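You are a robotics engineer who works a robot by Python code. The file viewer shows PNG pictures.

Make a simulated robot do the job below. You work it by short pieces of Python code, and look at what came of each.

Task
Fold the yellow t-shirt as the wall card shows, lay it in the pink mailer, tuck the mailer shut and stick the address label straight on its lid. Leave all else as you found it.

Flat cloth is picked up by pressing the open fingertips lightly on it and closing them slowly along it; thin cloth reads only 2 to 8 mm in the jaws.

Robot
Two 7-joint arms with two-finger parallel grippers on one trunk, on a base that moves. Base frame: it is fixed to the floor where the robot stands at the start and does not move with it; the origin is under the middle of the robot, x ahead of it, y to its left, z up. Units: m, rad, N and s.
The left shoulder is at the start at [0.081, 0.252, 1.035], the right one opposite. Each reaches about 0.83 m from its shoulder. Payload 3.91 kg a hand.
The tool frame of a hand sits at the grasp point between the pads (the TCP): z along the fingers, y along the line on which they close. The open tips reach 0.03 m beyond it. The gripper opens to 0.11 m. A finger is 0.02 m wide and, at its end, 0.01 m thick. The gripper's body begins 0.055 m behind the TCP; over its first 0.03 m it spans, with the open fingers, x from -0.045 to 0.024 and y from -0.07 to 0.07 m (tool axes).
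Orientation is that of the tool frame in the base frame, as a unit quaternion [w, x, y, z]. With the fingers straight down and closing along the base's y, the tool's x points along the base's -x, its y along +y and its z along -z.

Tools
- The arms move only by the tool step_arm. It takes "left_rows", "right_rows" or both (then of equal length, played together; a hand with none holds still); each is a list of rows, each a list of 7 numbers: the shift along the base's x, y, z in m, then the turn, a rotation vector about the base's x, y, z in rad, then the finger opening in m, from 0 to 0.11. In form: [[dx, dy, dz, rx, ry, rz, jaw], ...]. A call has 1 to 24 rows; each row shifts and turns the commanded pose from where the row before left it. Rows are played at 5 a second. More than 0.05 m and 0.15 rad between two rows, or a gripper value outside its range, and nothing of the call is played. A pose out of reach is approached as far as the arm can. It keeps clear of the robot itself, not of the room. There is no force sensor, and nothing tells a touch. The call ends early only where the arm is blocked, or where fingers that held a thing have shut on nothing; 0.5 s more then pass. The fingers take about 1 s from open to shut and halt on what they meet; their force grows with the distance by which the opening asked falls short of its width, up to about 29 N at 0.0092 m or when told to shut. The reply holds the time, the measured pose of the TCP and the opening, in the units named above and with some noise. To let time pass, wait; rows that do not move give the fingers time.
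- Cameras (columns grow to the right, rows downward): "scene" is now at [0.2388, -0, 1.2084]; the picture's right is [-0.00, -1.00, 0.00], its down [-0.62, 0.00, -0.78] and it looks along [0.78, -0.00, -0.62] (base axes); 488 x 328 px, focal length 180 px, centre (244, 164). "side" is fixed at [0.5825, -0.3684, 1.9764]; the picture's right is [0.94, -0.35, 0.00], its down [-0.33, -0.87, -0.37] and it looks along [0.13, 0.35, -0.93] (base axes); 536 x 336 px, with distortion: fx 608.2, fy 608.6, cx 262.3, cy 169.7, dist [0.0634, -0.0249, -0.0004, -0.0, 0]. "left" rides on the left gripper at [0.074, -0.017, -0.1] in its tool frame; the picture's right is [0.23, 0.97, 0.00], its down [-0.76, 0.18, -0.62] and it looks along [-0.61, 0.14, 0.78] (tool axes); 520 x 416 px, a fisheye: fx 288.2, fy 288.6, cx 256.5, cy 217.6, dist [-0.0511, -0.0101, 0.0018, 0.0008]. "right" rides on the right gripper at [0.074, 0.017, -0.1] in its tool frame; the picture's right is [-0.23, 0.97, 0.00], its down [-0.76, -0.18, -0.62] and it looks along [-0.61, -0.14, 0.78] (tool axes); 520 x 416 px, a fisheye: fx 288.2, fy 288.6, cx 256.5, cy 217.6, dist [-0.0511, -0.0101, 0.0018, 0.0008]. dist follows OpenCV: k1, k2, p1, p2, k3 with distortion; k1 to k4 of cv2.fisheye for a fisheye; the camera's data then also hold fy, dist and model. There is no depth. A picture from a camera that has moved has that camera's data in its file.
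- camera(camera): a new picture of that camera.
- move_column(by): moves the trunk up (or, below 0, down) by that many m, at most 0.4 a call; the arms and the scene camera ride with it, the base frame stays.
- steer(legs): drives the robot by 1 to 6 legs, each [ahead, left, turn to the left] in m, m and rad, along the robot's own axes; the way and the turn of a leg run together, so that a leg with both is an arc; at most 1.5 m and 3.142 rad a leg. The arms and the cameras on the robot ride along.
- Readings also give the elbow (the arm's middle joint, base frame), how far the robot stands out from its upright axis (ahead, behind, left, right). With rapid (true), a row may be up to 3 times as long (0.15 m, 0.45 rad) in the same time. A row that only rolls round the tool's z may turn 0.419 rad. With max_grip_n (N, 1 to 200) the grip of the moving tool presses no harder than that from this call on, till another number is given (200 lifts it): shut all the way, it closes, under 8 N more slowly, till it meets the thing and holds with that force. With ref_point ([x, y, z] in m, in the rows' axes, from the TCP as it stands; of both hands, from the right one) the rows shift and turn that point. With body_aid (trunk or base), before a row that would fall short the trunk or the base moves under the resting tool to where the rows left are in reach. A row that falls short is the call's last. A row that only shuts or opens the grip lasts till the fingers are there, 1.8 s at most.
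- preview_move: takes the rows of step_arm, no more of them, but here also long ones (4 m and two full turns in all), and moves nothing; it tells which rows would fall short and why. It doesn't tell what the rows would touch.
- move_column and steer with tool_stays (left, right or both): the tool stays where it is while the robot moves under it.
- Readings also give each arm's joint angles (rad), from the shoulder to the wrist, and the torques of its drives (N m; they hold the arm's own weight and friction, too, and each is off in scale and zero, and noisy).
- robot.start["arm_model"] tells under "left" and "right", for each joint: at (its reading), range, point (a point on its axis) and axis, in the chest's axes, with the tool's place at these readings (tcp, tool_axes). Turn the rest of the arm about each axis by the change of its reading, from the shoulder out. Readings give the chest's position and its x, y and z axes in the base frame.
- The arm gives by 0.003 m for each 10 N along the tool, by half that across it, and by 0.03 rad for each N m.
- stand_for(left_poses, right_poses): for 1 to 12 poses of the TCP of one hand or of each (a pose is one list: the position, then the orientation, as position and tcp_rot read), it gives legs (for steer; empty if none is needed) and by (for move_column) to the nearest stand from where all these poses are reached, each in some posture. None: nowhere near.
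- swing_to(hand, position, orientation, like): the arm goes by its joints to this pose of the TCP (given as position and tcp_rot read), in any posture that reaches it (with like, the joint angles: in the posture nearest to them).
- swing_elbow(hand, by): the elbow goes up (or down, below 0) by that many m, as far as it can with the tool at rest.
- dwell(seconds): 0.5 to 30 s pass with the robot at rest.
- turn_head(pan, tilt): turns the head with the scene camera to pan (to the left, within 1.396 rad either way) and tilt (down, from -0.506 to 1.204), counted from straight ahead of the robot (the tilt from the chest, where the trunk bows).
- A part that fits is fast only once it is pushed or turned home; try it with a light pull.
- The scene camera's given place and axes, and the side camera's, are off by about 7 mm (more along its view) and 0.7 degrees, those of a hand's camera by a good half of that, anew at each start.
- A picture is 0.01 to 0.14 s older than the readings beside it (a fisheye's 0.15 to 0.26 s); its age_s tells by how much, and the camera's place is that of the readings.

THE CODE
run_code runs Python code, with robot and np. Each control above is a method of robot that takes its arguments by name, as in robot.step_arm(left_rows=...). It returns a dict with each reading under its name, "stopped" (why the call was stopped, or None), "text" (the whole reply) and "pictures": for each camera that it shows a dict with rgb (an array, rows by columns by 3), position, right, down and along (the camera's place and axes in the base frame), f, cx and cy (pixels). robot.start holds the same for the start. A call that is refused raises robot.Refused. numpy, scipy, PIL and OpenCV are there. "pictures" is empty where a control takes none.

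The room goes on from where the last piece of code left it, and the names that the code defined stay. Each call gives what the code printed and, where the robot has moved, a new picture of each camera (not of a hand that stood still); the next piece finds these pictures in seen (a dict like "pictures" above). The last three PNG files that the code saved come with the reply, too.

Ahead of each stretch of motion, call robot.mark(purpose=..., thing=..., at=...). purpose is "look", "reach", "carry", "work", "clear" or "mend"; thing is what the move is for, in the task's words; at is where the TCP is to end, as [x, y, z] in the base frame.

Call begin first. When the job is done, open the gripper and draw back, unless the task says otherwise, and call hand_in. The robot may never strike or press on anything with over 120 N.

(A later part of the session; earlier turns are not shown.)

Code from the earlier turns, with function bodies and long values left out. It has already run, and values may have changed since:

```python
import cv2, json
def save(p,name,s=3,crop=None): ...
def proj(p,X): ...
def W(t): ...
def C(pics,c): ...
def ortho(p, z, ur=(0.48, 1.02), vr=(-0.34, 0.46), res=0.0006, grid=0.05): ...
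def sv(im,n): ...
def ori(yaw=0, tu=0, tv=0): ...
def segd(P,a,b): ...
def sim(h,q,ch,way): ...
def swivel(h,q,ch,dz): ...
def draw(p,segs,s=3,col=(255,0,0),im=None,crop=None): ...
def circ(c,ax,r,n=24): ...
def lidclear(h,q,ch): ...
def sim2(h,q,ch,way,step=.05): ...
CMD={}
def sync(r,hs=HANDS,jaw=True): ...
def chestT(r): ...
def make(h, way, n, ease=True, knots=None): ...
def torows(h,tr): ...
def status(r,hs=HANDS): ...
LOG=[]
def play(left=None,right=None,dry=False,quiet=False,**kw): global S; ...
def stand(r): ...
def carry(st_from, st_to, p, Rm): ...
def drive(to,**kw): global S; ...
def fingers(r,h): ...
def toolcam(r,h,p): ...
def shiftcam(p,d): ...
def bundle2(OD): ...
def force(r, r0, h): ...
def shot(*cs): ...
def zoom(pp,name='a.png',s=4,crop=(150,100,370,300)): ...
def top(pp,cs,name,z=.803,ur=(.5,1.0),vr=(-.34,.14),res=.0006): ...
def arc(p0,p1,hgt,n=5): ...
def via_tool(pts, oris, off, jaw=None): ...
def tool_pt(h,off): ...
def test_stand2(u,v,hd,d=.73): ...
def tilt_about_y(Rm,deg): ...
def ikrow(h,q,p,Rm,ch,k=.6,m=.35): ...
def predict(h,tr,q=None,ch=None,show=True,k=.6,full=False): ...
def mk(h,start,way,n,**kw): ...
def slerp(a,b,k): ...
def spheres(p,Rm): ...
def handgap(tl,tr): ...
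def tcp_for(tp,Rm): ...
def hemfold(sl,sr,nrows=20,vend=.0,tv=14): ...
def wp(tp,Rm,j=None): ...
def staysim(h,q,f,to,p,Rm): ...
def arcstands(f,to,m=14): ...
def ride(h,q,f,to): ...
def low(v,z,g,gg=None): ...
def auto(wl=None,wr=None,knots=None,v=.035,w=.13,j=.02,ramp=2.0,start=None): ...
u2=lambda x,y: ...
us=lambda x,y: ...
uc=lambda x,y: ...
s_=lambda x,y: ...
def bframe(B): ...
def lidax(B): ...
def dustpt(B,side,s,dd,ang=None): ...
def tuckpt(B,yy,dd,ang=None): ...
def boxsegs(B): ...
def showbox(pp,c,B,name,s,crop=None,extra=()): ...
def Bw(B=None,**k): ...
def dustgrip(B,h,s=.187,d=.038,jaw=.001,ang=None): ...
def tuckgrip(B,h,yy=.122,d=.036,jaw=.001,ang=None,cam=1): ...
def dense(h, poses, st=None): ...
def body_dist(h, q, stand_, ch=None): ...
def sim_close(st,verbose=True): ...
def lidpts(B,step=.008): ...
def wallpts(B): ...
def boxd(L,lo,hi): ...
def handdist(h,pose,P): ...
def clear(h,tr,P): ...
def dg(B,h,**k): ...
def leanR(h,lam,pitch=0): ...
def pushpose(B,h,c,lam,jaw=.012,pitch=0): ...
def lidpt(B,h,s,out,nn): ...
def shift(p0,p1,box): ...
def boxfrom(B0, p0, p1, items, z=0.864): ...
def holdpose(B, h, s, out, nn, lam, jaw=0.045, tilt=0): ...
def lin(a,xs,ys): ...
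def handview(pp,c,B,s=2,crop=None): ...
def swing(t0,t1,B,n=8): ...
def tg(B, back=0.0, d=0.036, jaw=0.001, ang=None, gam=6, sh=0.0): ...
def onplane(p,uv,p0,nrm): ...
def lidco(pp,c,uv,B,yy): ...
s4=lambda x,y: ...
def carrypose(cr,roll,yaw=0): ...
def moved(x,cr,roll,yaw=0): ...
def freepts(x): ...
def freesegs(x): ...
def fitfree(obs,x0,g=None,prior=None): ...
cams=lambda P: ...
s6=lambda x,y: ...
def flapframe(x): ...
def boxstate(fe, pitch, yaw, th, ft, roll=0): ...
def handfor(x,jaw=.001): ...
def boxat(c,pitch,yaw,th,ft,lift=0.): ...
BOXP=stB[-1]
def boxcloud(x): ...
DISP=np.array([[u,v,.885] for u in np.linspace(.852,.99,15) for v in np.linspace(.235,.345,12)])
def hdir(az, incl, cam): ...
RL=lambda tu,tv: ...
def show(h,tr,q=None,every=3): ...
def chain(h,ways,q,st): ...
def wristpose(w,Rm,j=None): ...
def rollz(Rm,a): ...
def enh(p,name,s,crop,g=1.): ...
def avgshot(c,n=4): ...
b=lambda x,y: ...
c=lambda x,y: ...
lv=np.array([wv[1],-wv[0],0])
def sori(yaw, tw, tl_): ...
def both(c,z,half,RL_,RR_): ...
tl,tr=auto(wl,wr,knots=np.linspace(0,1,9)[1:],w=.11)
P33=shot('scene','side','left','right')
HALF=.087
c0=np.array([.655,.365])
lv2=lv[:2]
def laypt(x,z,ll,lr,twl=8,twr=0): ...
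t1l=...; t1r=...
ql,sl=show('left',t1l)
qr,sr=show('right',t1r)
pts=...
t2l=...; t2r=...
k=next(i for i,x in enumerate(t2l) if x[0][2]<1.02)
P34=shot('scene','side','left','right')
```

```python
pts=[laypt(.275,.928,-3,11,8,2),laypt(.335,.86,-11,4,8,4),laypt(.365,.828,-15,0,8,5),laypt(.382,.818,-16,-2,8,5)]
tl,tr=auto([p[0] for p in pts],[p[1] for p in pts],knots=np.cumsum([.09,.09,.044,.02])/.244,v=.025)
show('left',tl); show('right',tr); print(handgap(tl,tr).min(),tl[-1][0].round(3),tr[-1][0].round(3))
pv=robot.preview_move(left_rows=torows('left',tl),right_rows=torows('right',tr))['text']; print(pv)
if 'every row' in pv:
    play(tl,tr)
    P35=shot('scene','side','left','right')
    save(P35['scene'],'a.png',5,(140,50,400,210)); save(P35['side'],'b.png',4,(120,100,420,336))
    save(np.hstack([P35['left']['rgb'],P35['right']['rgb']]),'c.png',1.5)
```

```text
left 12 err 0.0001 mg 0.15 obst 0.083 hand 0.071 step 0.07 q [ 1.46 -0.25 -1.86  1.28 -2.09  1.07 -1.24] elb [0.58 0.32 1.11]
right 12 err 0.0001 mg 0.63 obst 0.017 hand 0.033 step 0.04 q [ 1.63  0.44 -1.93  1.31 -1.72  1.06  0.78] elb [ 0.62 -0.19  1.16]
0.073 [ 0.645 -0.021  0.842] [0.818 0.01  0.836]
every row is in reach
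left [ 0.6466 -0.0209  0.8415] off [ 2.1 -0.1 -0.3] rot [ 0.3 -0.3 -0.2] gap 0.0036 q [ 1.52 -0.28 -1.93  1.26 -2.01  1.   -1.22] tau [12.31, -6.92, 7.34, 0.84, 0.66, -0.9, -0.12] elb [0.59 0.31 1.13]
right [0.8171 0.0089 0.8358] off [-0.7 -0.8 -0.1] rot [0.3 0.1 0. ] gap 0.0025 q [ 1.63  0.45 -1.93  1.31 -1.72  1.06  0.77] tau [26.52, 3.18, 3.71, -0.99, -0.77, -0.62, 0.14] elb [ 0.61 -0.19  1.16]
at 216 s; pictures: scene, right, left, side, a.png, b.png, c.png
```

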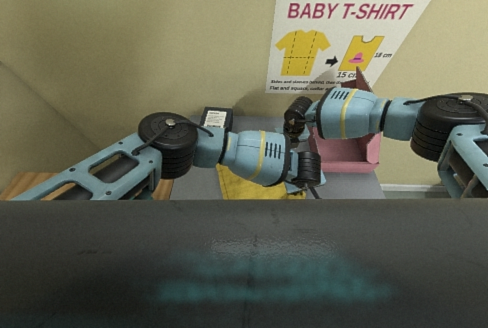

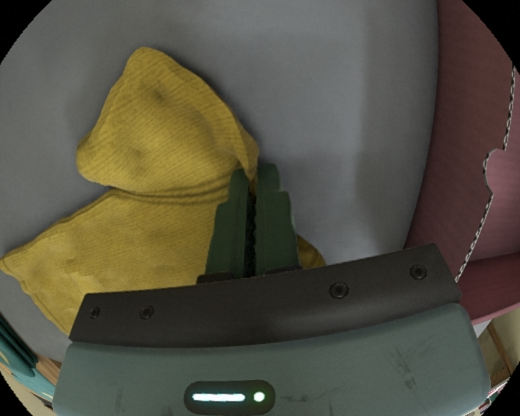

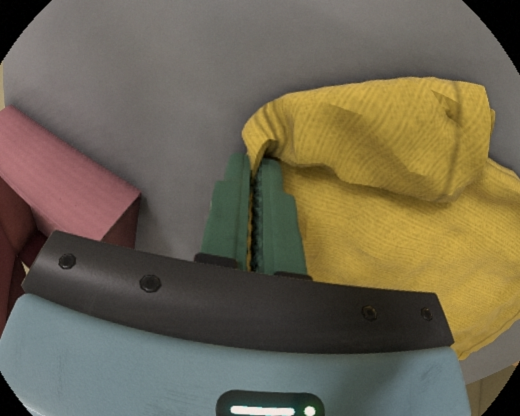

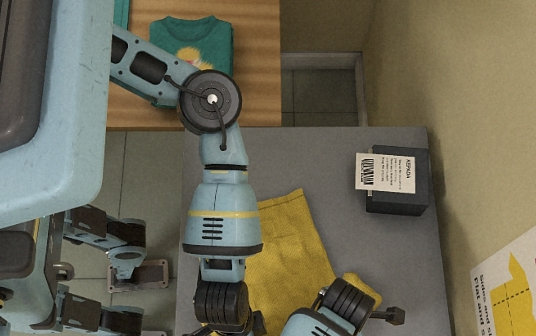

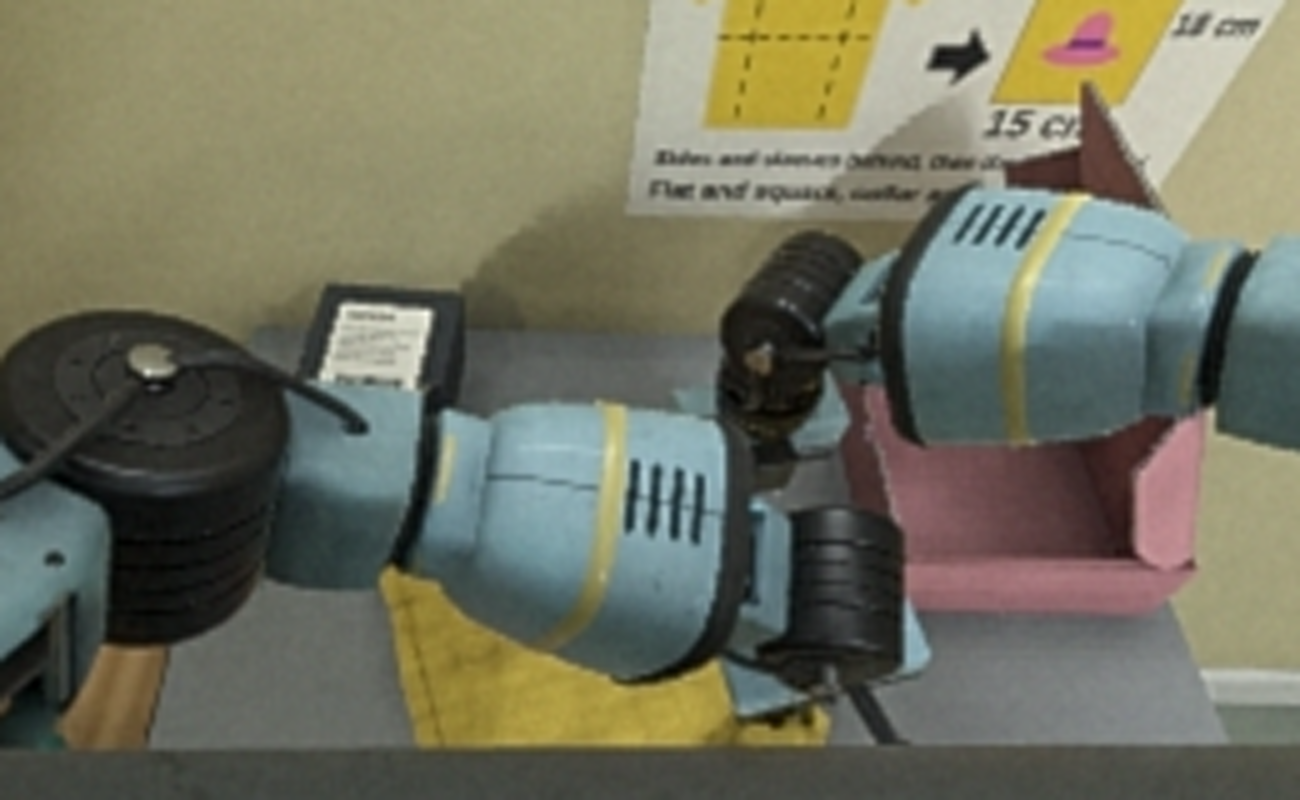

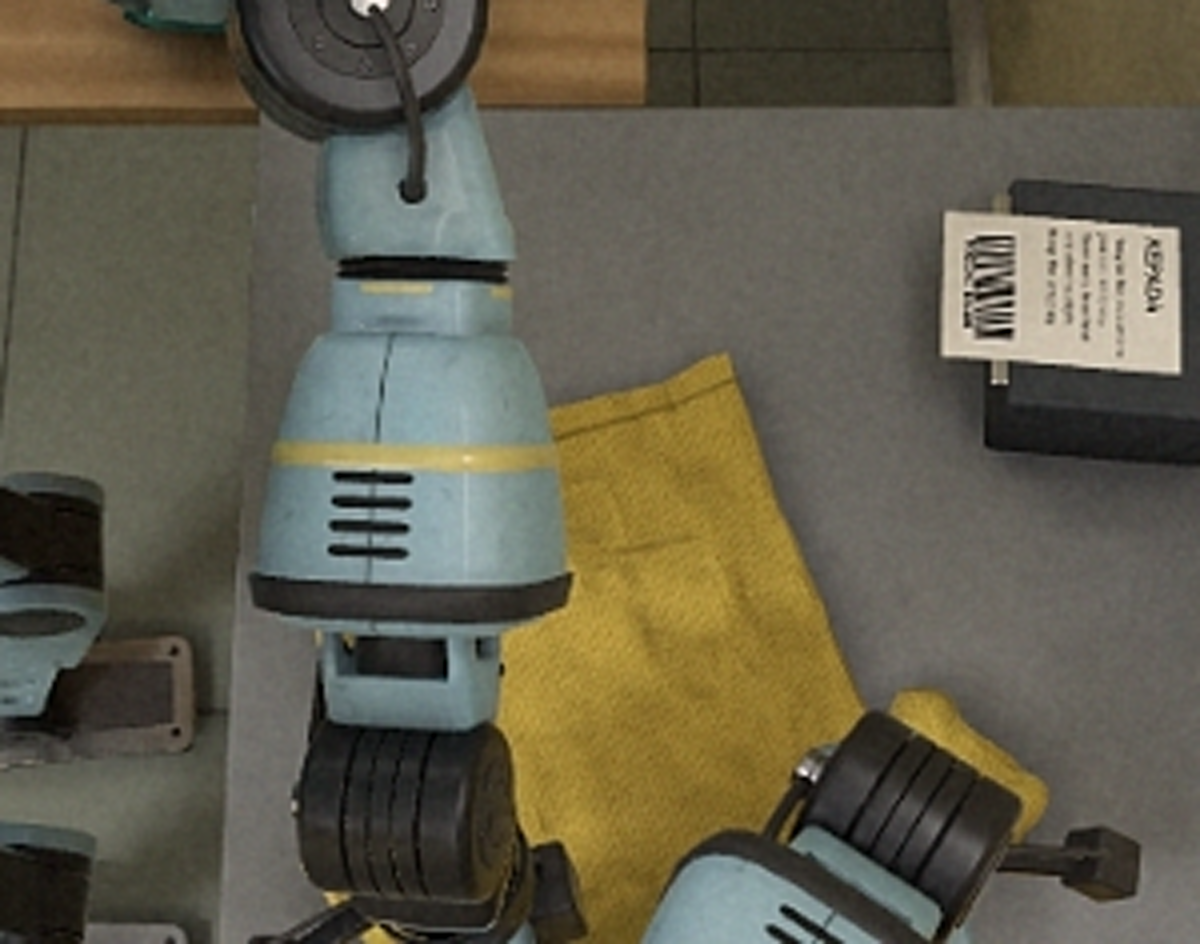

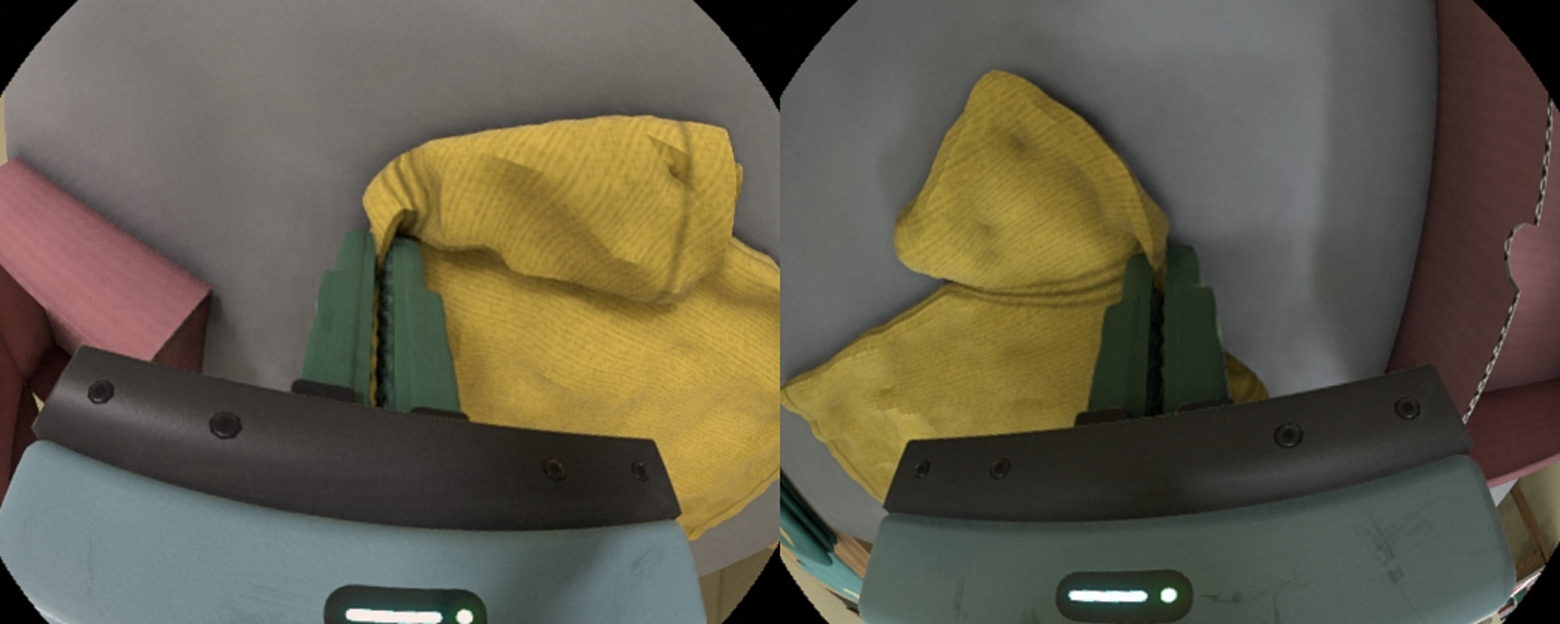

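```python
cl=CMD['left']; cr=CMD['right']
wl=[(cl[0]+[0,-.002,.004],cl[1],.026),(cl[0]+[0,-.002,.05],cl[1],.03),((.60,.12,.96),ori(50,5,-8),.034),((.525,.33,.96),ori(104,5,-5),.036)]
wr=[(cr[0]+[0,-.002,.004],cr[1],.026),(cr[0]+[-.008,0,.05],cr[1],.03),((.73,-.005,.96),ori(228,5,3),.034),((.60,-.015,.975),ori(284,5,5),.036)]
tl,tr=auto(wl,wr,knots=[.12,.28,.62,1],j=.012)
show('left',tl); show('right',tr); print(handgap(tl,tr).min())
pv=robot.preview_move(left_rows=torows('left',tl),right_rows=torows('right',tr))['text']; print(pv)
```

```text
left 19 err 0.0123 mg 0.00 obst 0.083 hand 0.074 step 0.14 q [ 1.47  0.84 -1.59  2.51 -2.03  1.53  0.34] elb [0.51 0.66 1.15]
right 19 err 0.0000 mg 0.12 obst 0.017 hand 0.063 step 0.09 q [ 1.97  0.92 -2.    2.39 -1.83  1.2  -0.27] elb [ 0.54 -0.32  1.25]
0.008
left hand would fall short: row 19 (row 19: joint 4 at its end (1 is at the shoulder); short by 0.013 m and 0.052 rad; no clear posture reaches the last pose from here; it does with the base 0.0 m ahead and 0.1 to the left; it does with the tool turned by [-0.157, 0.209, -0.035] rad about the base axes; with body_aid the robot looks for a place from which the rows are in reach)
at 216 s; pictures: scene, side
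```

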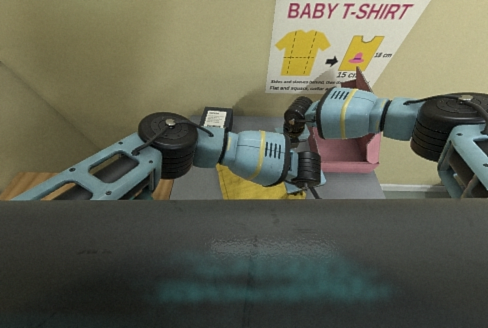

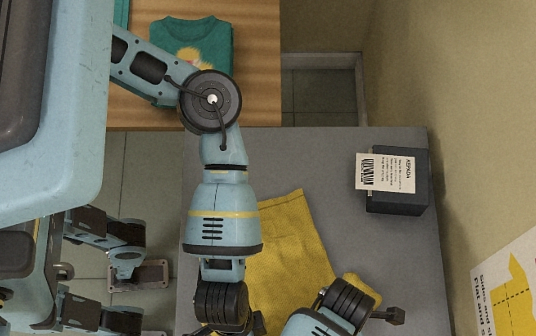

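```python
wl=[(cl[0]+[0,-.002,.004],cl[1],.026),(cl[0]+[0,0,.045],cl[1],.03),((.595,.16,.92),ori(55,3,-8),.034),((.545,.32,.915),ori(104,0,-8),.036)]
wr=[(cr[0]+[0,-.002,.004],cr[1],.026),(cr[0]+[-.008,.002,.045],cr[1],.03),((.745,0,.925),ori(225,3,0),.034),((.615,-.03,.935),ori(284,0,5),.036)]
tl,tr=auto(wl,wr,knots=[.12,.28,.64,1],j=.012)
show('left',tl); show('right',tr); print(handgap(tl,tr).min())
pv=robot.preview_move(left_rows=torows('left',tl),right_rows=torows('right',tr))['text']; print(pv)
if 'every row' in pv and handgap(tl,tr).min()>.02:
    play(tl,tr)
    P36=shot('scene','side','left','right')
    sv(ortho(C(P36,'side'),.805,(.46,.96),(-.08,.36),.0005),'a.png'); sv(ortho(C(P36,'right'),.805,(.46,.96),(-.08,.36),.0005),'b.png'); sv(ortho(C(P36,'left'),.805,(.46,.96),(-.08,.36),.0005),'c.png')
```

```text
left 20 err 0.0001 mg 0.13 obst 0.083 hand 0.075 step 0.14 q [ 1.4   0.82 -1.63  2.37 -2.02  1.39  0.2 ] elb [0.5  0.65 1.13]
right 20 err 0.0000 mg 0.26 obst 0.017 hand 0.065 step 0.10 q [ 1.89  0.92 -2.04  2.25 -1.79  1.14 -0.42] elb [ 0.54 -0.32  1.23]
0.024
every row is in reach
left [0.545  0.3182 0.915 ] off [ 0.  -1.8  0. ] rot [-0.2 -0.  -0.3] gap 0.0346 q [ 1.55  0.81 -1.78  2.37 -2.    1.29  0.25] tau [11.5, -0.37, 6.31, 1.23, 0.06, -0.32, -0.04] elb [0.52 0.65 1.16]
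right [ 0.615  -0.0308  0.9346] off [ 0.  -0.8 -0.4] rot [-0.  -0.2  0.1] gap 0.0349 q [ 1.9   0.92 -2.06  2.26 -1.79  1.13 -0.42] tau [16.26, 1.91, 3.24, 0.65, 0.03, -0.13, 0.14] elb [ 0.54 -0.32  1.24]
at 220 s; pictures: scene, right, left, side, a.png, b.png, c.png
```

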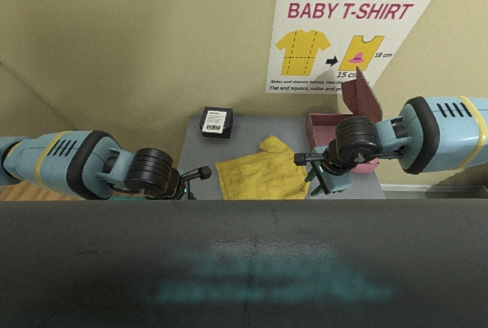

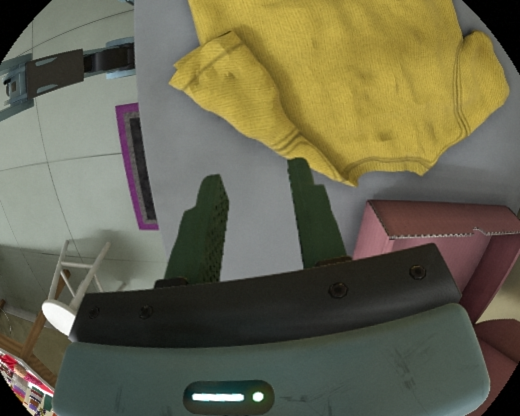

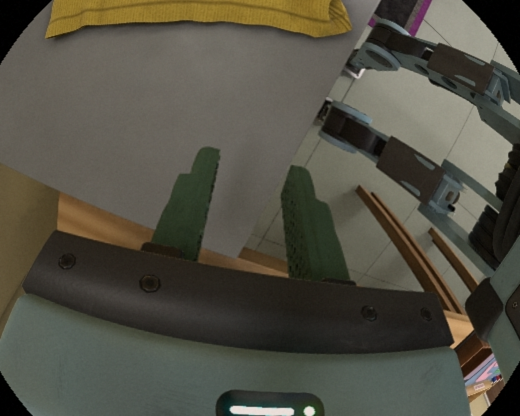

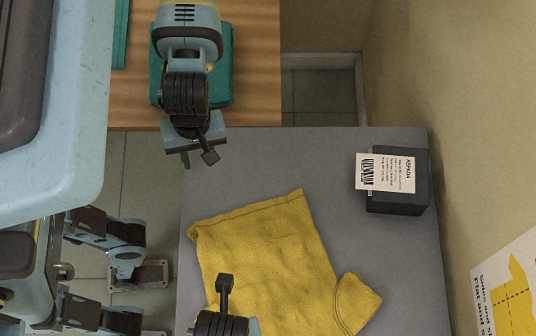

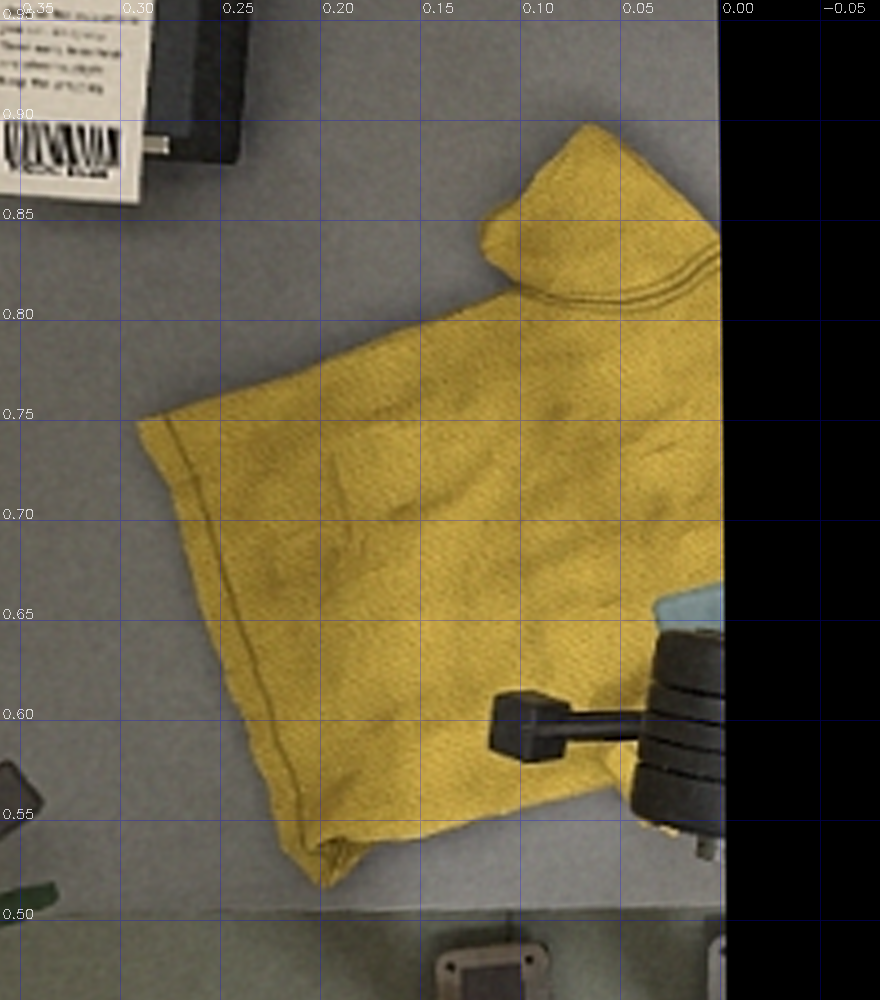

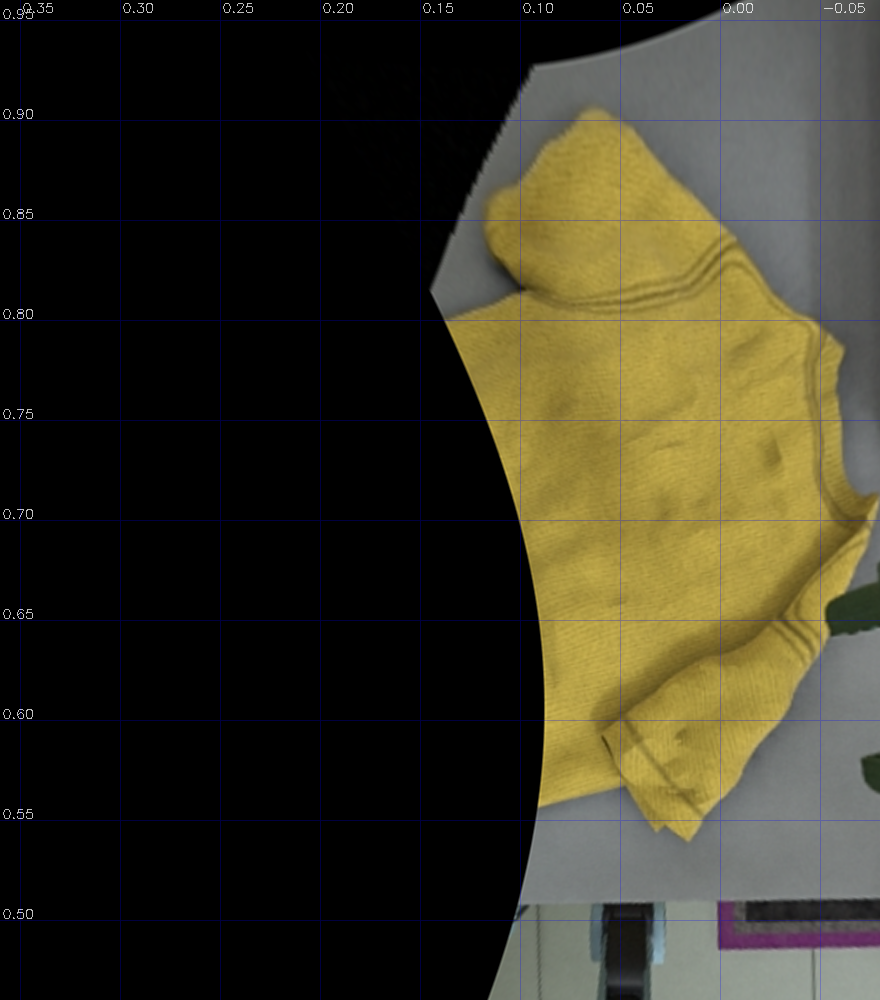

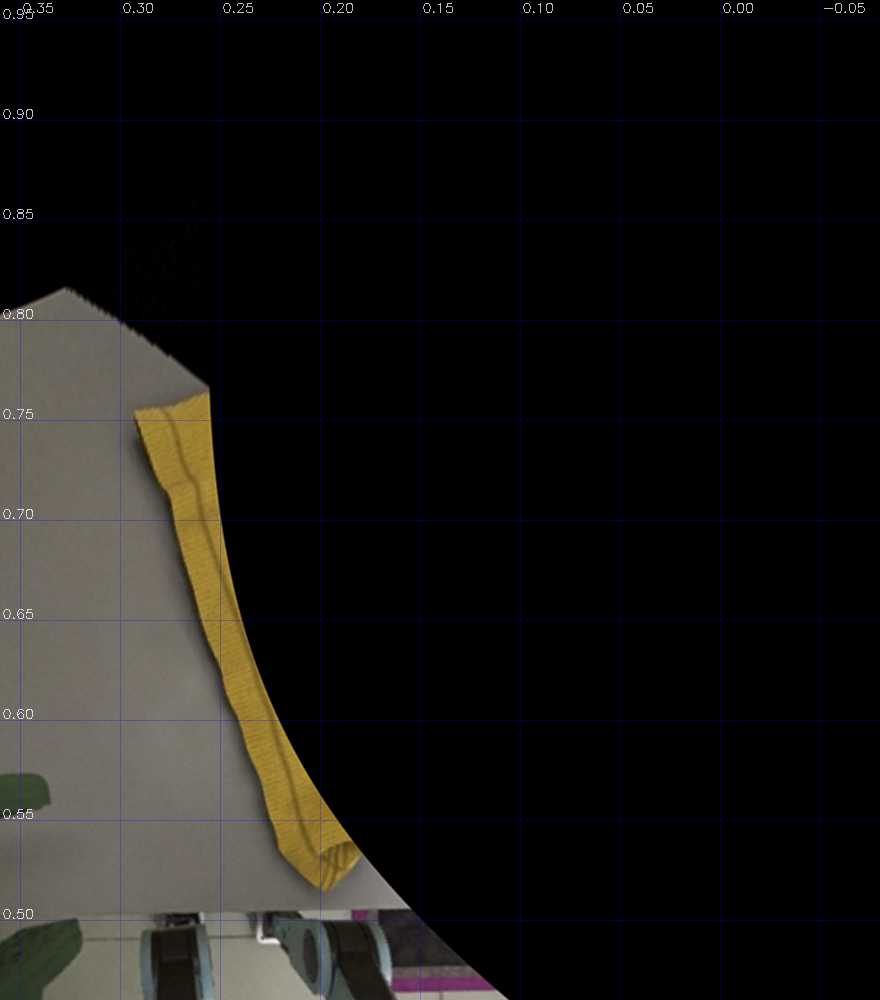

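```python
P36={c:avgshot(c,3) for c in('scene','side','left','right')}
enh(P36['right'],'a.png',4,(150,0,520,215),1.); enh(P36['left'],'b.png',8,(240,0,380,70),1.); enh(P36['side'],'c.png',7,(175,180,395,336),1.)
```

```text
at 220 s; pictures: a.png, b.png, c.png
```

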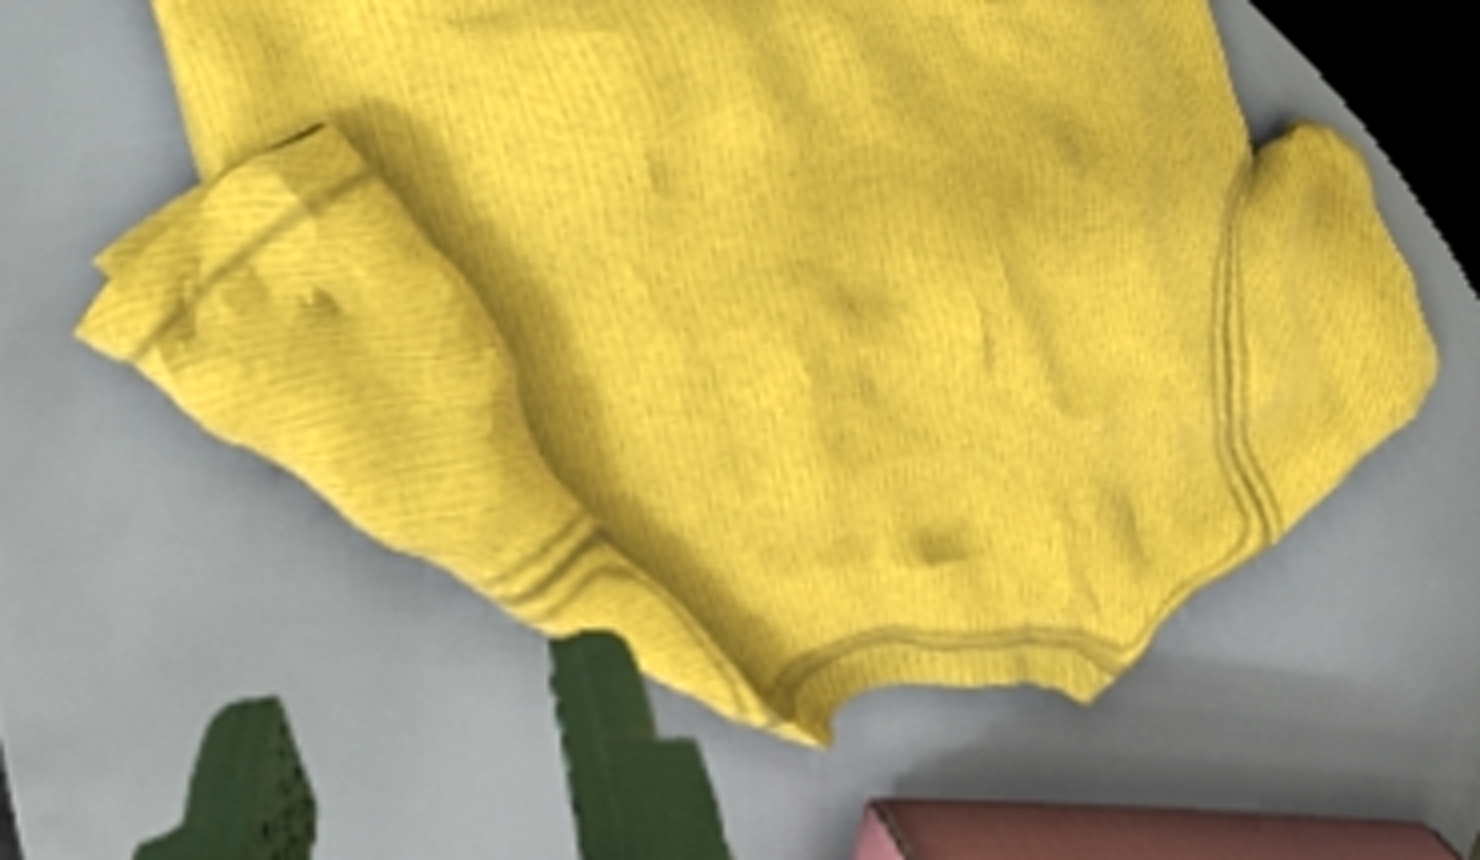

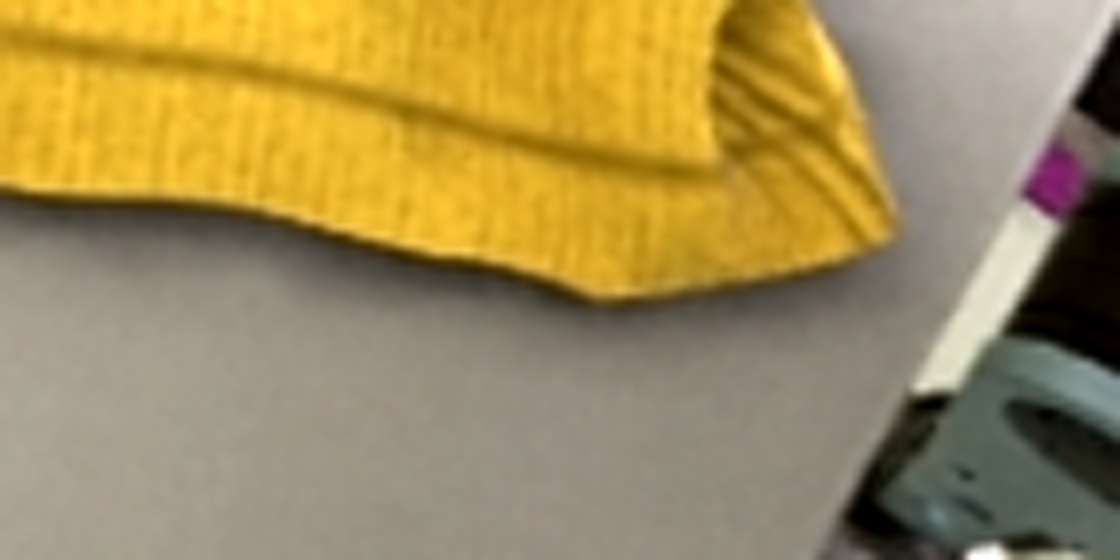

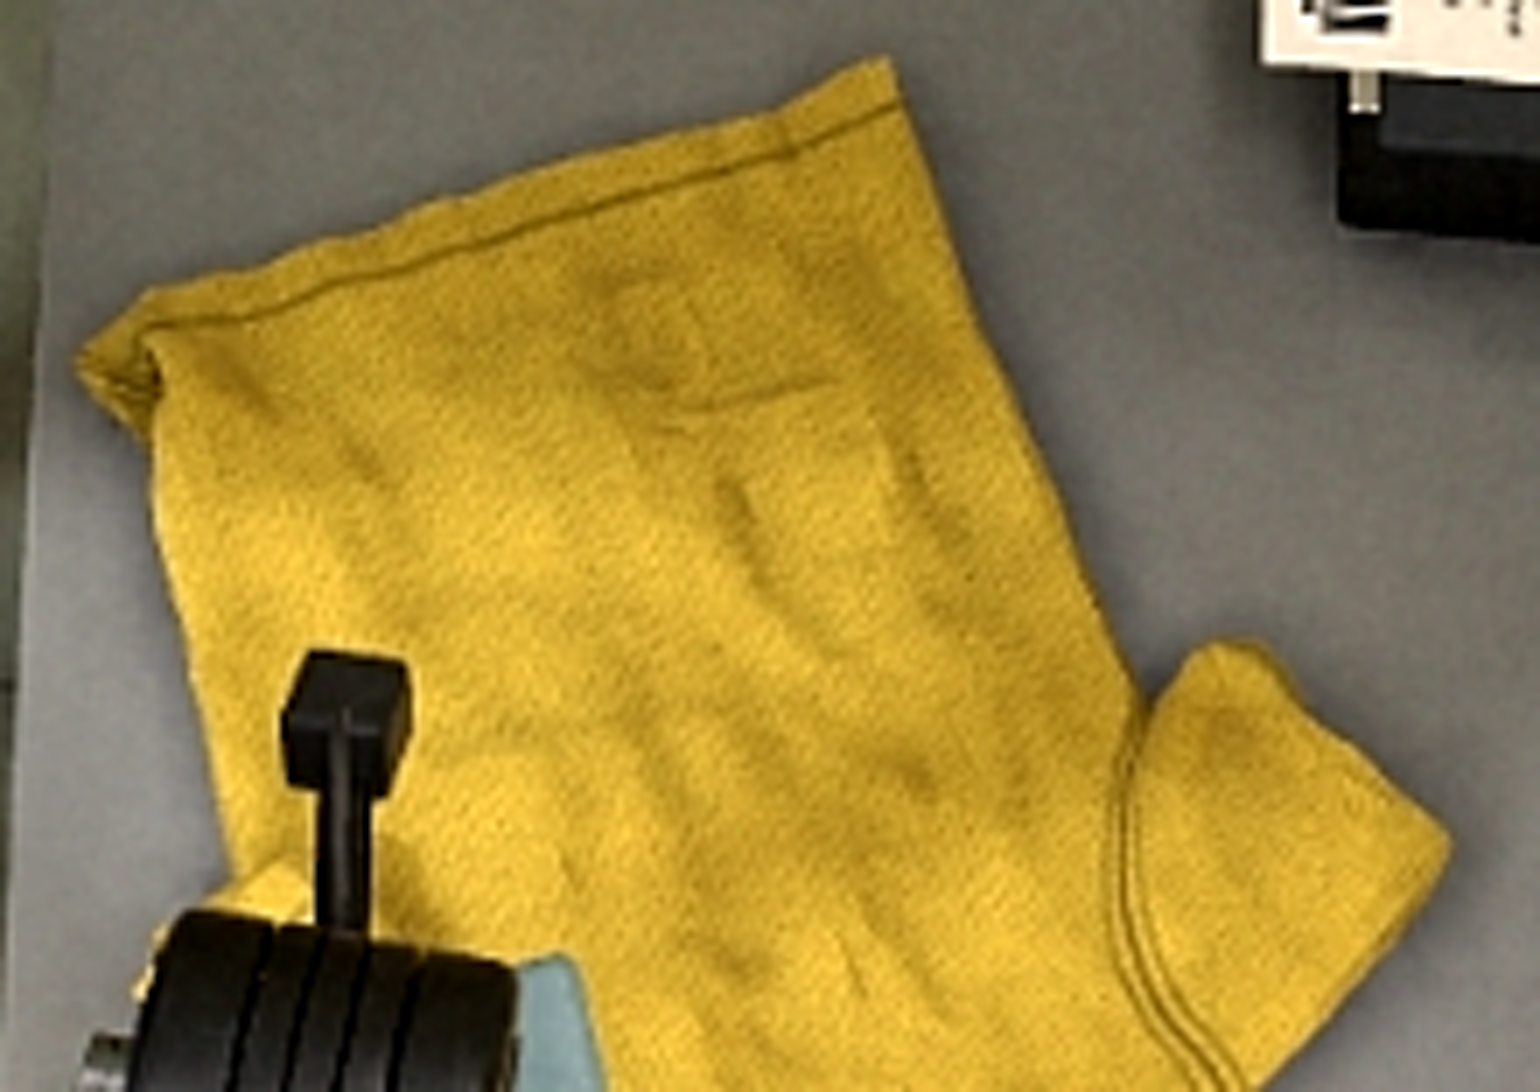

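```python
ANG=19.; SO=np.array([.7436,-.0764]); wv=np.array([np.cos(np.radians(ANG)),np.sin(np.radians(ANG)),0]); lv=np.array([-wv[1],wv[0],0])
def SF(w,l,z): return np.r_[SO,z]+wv*w+lv*l
def toSF(p): d=np.array(p)[:2]-SO; return np.round([d@wv[:2],d@lv[:2]],4)
def sortho(pp,cs,z=.806,wr=(-.22,.23),lr=(-.03,.39),res=.0005):
    # picture: right = +w (far), up = +l (hem); first camera that sees a place wins unless listed later as fill
    ws=np.arange(wr[0],wr[1],res); ls=np.arange(lr[1],lr[0],-res); WW,LL=np.meshgrid(ws,ls); X=W(np.r_[SO,z]+WW.reshape(-1,1)*wv+LL.reshape(-1,1)*lv); out=[]
    for c in cs:
        p=C(pp,c); uv=proj(p,X).astype(np.float32).reshape(len(ls),len(ws),2); im=cv2.remap(p['rgb'],uv[...,0],uv[...,1],cv2.INTER_CUBIC); ov=im.copy()
        for w in np.arange(np.ceil(wr[0]/.025)*.025,wr[1],.025):
            x=int(round((w-wr[0])/res)); hot=abs(abs(w)-.075)<1e-6; cv2.line(ov,(x,0),(x,im.shape[0]),(255,0,0) if hot else (0,0,255),2 if hot else 1)
            if round(w/.025)%2==0: cv2.putText(ov,'%.2f'%w,(x+2,12),0,.45,(255,255,255),2)
        for l in np.arange(np.ceil(lr[0]/.05)*.05,lr[1],.05):
            y=int(round((lr[1]-l)/res)); cv2.line(ov,(0,y),(im.shape[1],y),(0,0,255),1); cv2.putText(ov,'%.2f'%l,(2,y-2),0,.45,(255,255,255),2)
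        out.append(cv2.addWeighted(im,.7,ov,.3,0))
    return np.hstack(out)
sv(sortho(P36,['side','right']),'a.png')
RLf=ori(90+ANG); RRf=ori(270+ANG)
wl=[(SF(0,.385,.915),RLf,.036),(SF(.08,.335,.885),RLf,.036),(SF(.114,.328,.852),RLf,.036)]
wr=[(SF(0,.065,.93),RRf,.038),(SF(.12,.09,.895),RRf,.04),(SF(.172,.10,.858),RRf,.04)]
tl,tr=auto(wl,wr,knots=[.35,.75,1]); ql,sl=show('left',tl); qr,sr=show('right',tr); print(handgap(tl,tr).min())
chain('right',[[(SF(.172,.10,.831),RRf,.04)],[(SF(.075,.10,.915),RRf,0),(SF(-.02,.10,.85),RRf,0)]],qr,sr)
print(robot.preview_move(left_rows=torows('left',tl),right_rows=torows('right',tr))['text'])
```

```text
left 11 err 0.0000 mg 0.17 obst 0.053 hand 0.051 step 0.10 q [ 1.53  0.36 -1.74  1.46 -1.81  1.28 -0.12] elb [0.59 0.52 1.14]
right 11 err 0.0001 mg 0.31 obst 0.051 hand 0.072 step 0.20 q [ 1.63  0.11 -1.91  0.75 -1.43  1.19 -1.23] elb [ 0.63 -0.08  1.16]
0.039
right 3 err 0.0002 mg 0.47 obst 0.077 hand 0.081 step 0.05 q [ 1.57  0.07 -1.91  0.64 -1.43  1.16 -1.28] elb [ 0.63 -0.07  1.14]
right 10 err 0.0001 mg 0.47 obst 0.053 hand 0.074 step 0.19 q [ 1.76  0.59 -2.1   1.81 -1.77  1.04 -0.57] elb [ 0.6  -0.24  1.2 ]
every row is in reach
at 220 s; pictures: scene, side, a.png
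```

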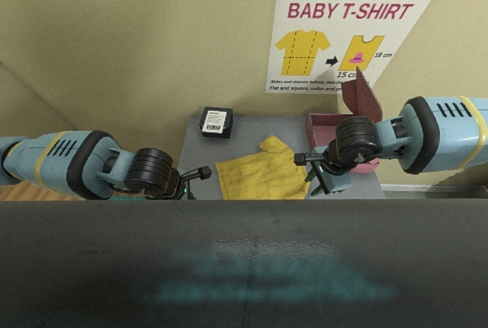

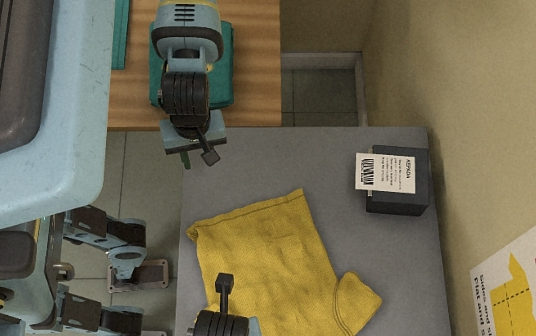

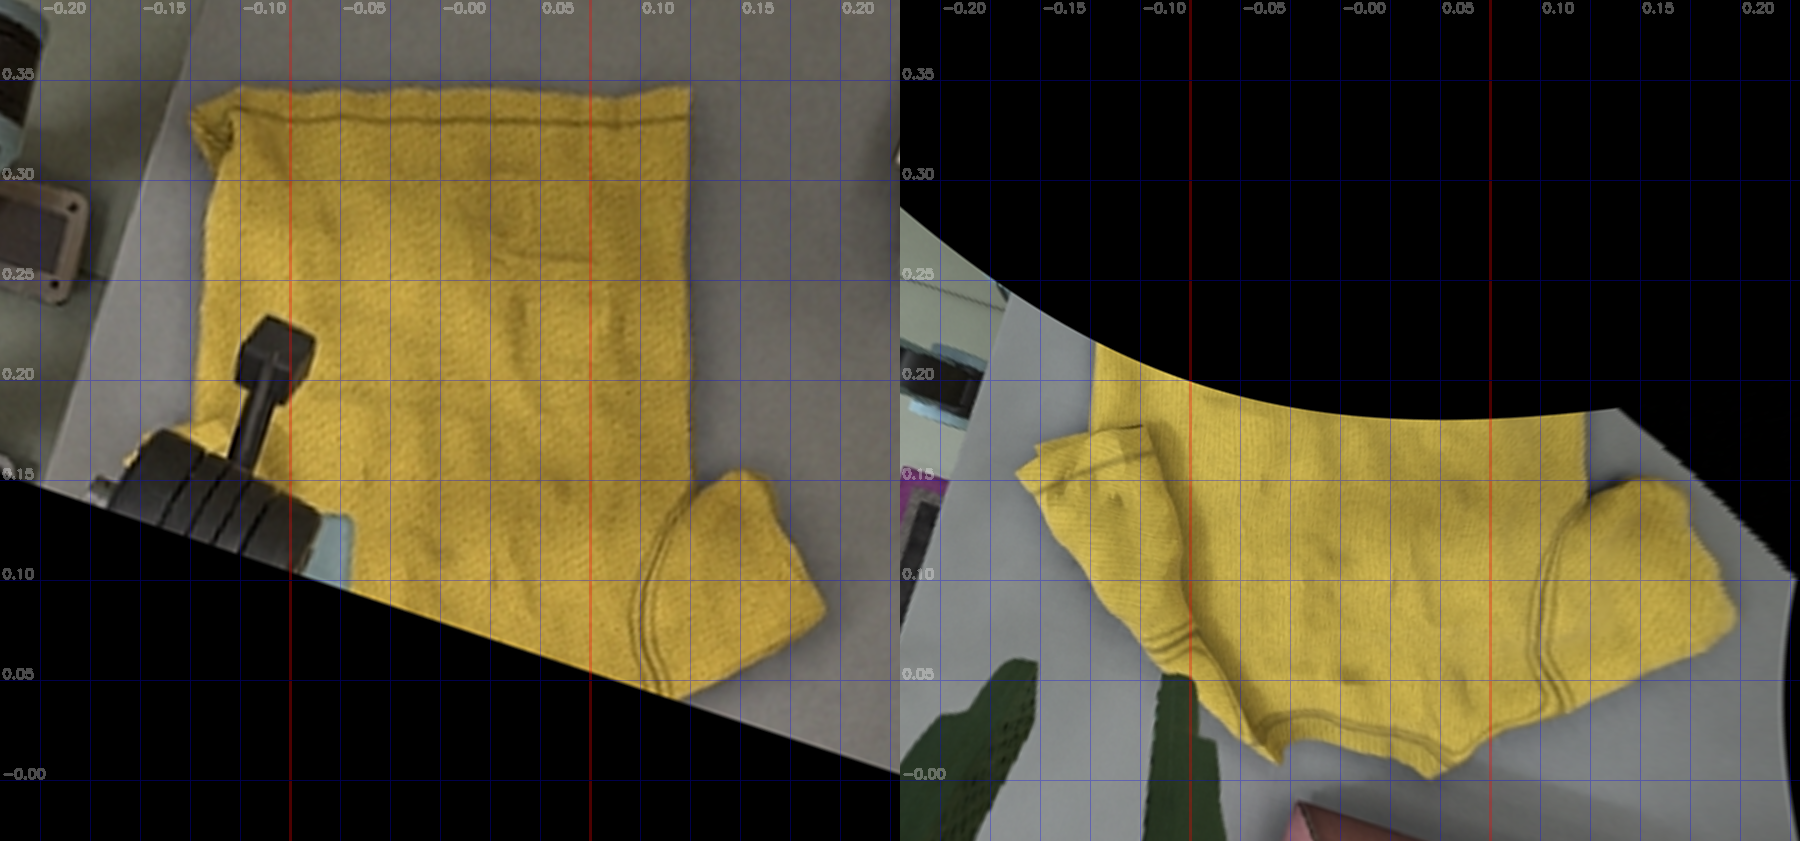

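```python
import inspect
P37=shot('scene','side','left','right')
print(P37.keys())
sv(sortho(P37,['side','scene']),'a.png') if False else None
r_=sortho(P37,['side','scene'])
print(type(r_))
try:
    sv(r_,'a.png')
except Exception as e: print(e)
save(P37['scene'],'b.png',s=2)
save(P37['left'],'c.png',s=2)
import dis
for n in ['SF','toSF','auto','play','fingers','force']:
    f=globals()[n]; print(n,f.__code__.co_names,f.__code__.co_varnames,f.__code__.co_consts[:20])
```

```text
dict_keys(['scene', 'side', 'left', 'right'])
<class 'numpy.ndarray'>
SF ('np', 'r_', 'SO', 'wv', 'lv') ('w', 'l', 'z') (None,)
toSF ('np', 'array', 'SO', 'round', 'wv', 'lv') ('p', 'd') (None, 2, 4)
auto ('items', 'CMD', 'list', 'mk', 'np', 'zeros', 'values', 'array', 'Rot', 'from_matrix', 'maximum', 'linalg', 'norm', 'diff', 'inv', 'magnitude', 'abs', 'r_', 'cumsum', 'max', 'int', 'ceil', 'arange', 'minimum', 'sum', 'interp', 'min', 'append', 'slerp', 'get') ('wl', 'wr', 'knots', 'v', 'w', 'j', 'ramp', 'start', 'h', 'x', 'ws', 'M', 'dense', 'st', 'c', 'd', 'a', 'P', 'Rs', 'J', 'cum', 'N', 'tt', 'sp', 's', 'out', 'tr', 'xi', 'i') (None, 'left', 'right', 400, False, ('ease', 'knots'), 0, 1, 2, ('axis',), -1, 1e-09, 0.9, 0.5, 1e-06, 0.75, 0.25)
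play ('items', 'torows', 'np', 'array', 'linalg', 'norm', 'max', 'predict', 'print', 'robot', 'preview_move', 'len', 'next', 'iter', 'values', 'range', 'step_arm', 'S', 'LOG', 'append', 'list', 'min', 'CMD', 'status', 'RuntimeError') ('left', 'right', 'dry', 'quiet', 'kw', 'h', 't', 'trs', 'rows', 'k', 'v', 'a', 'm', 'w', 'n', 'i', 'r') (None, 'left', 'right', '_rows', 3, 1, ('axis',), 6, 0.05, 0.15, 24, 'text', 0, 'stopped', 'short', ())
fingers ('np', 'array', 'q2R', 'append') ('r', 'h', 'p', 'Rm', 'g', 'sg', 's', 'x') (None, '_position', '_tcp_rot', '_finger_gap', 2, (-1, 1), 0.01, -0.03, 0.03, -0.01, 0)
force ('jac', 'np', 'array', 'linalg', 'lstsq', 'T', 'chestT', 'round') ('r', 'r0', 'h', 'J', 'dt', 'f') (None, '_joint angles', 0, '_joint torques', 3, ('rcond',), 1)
at 220 s; pictures: a.png, b.png, c.png
```

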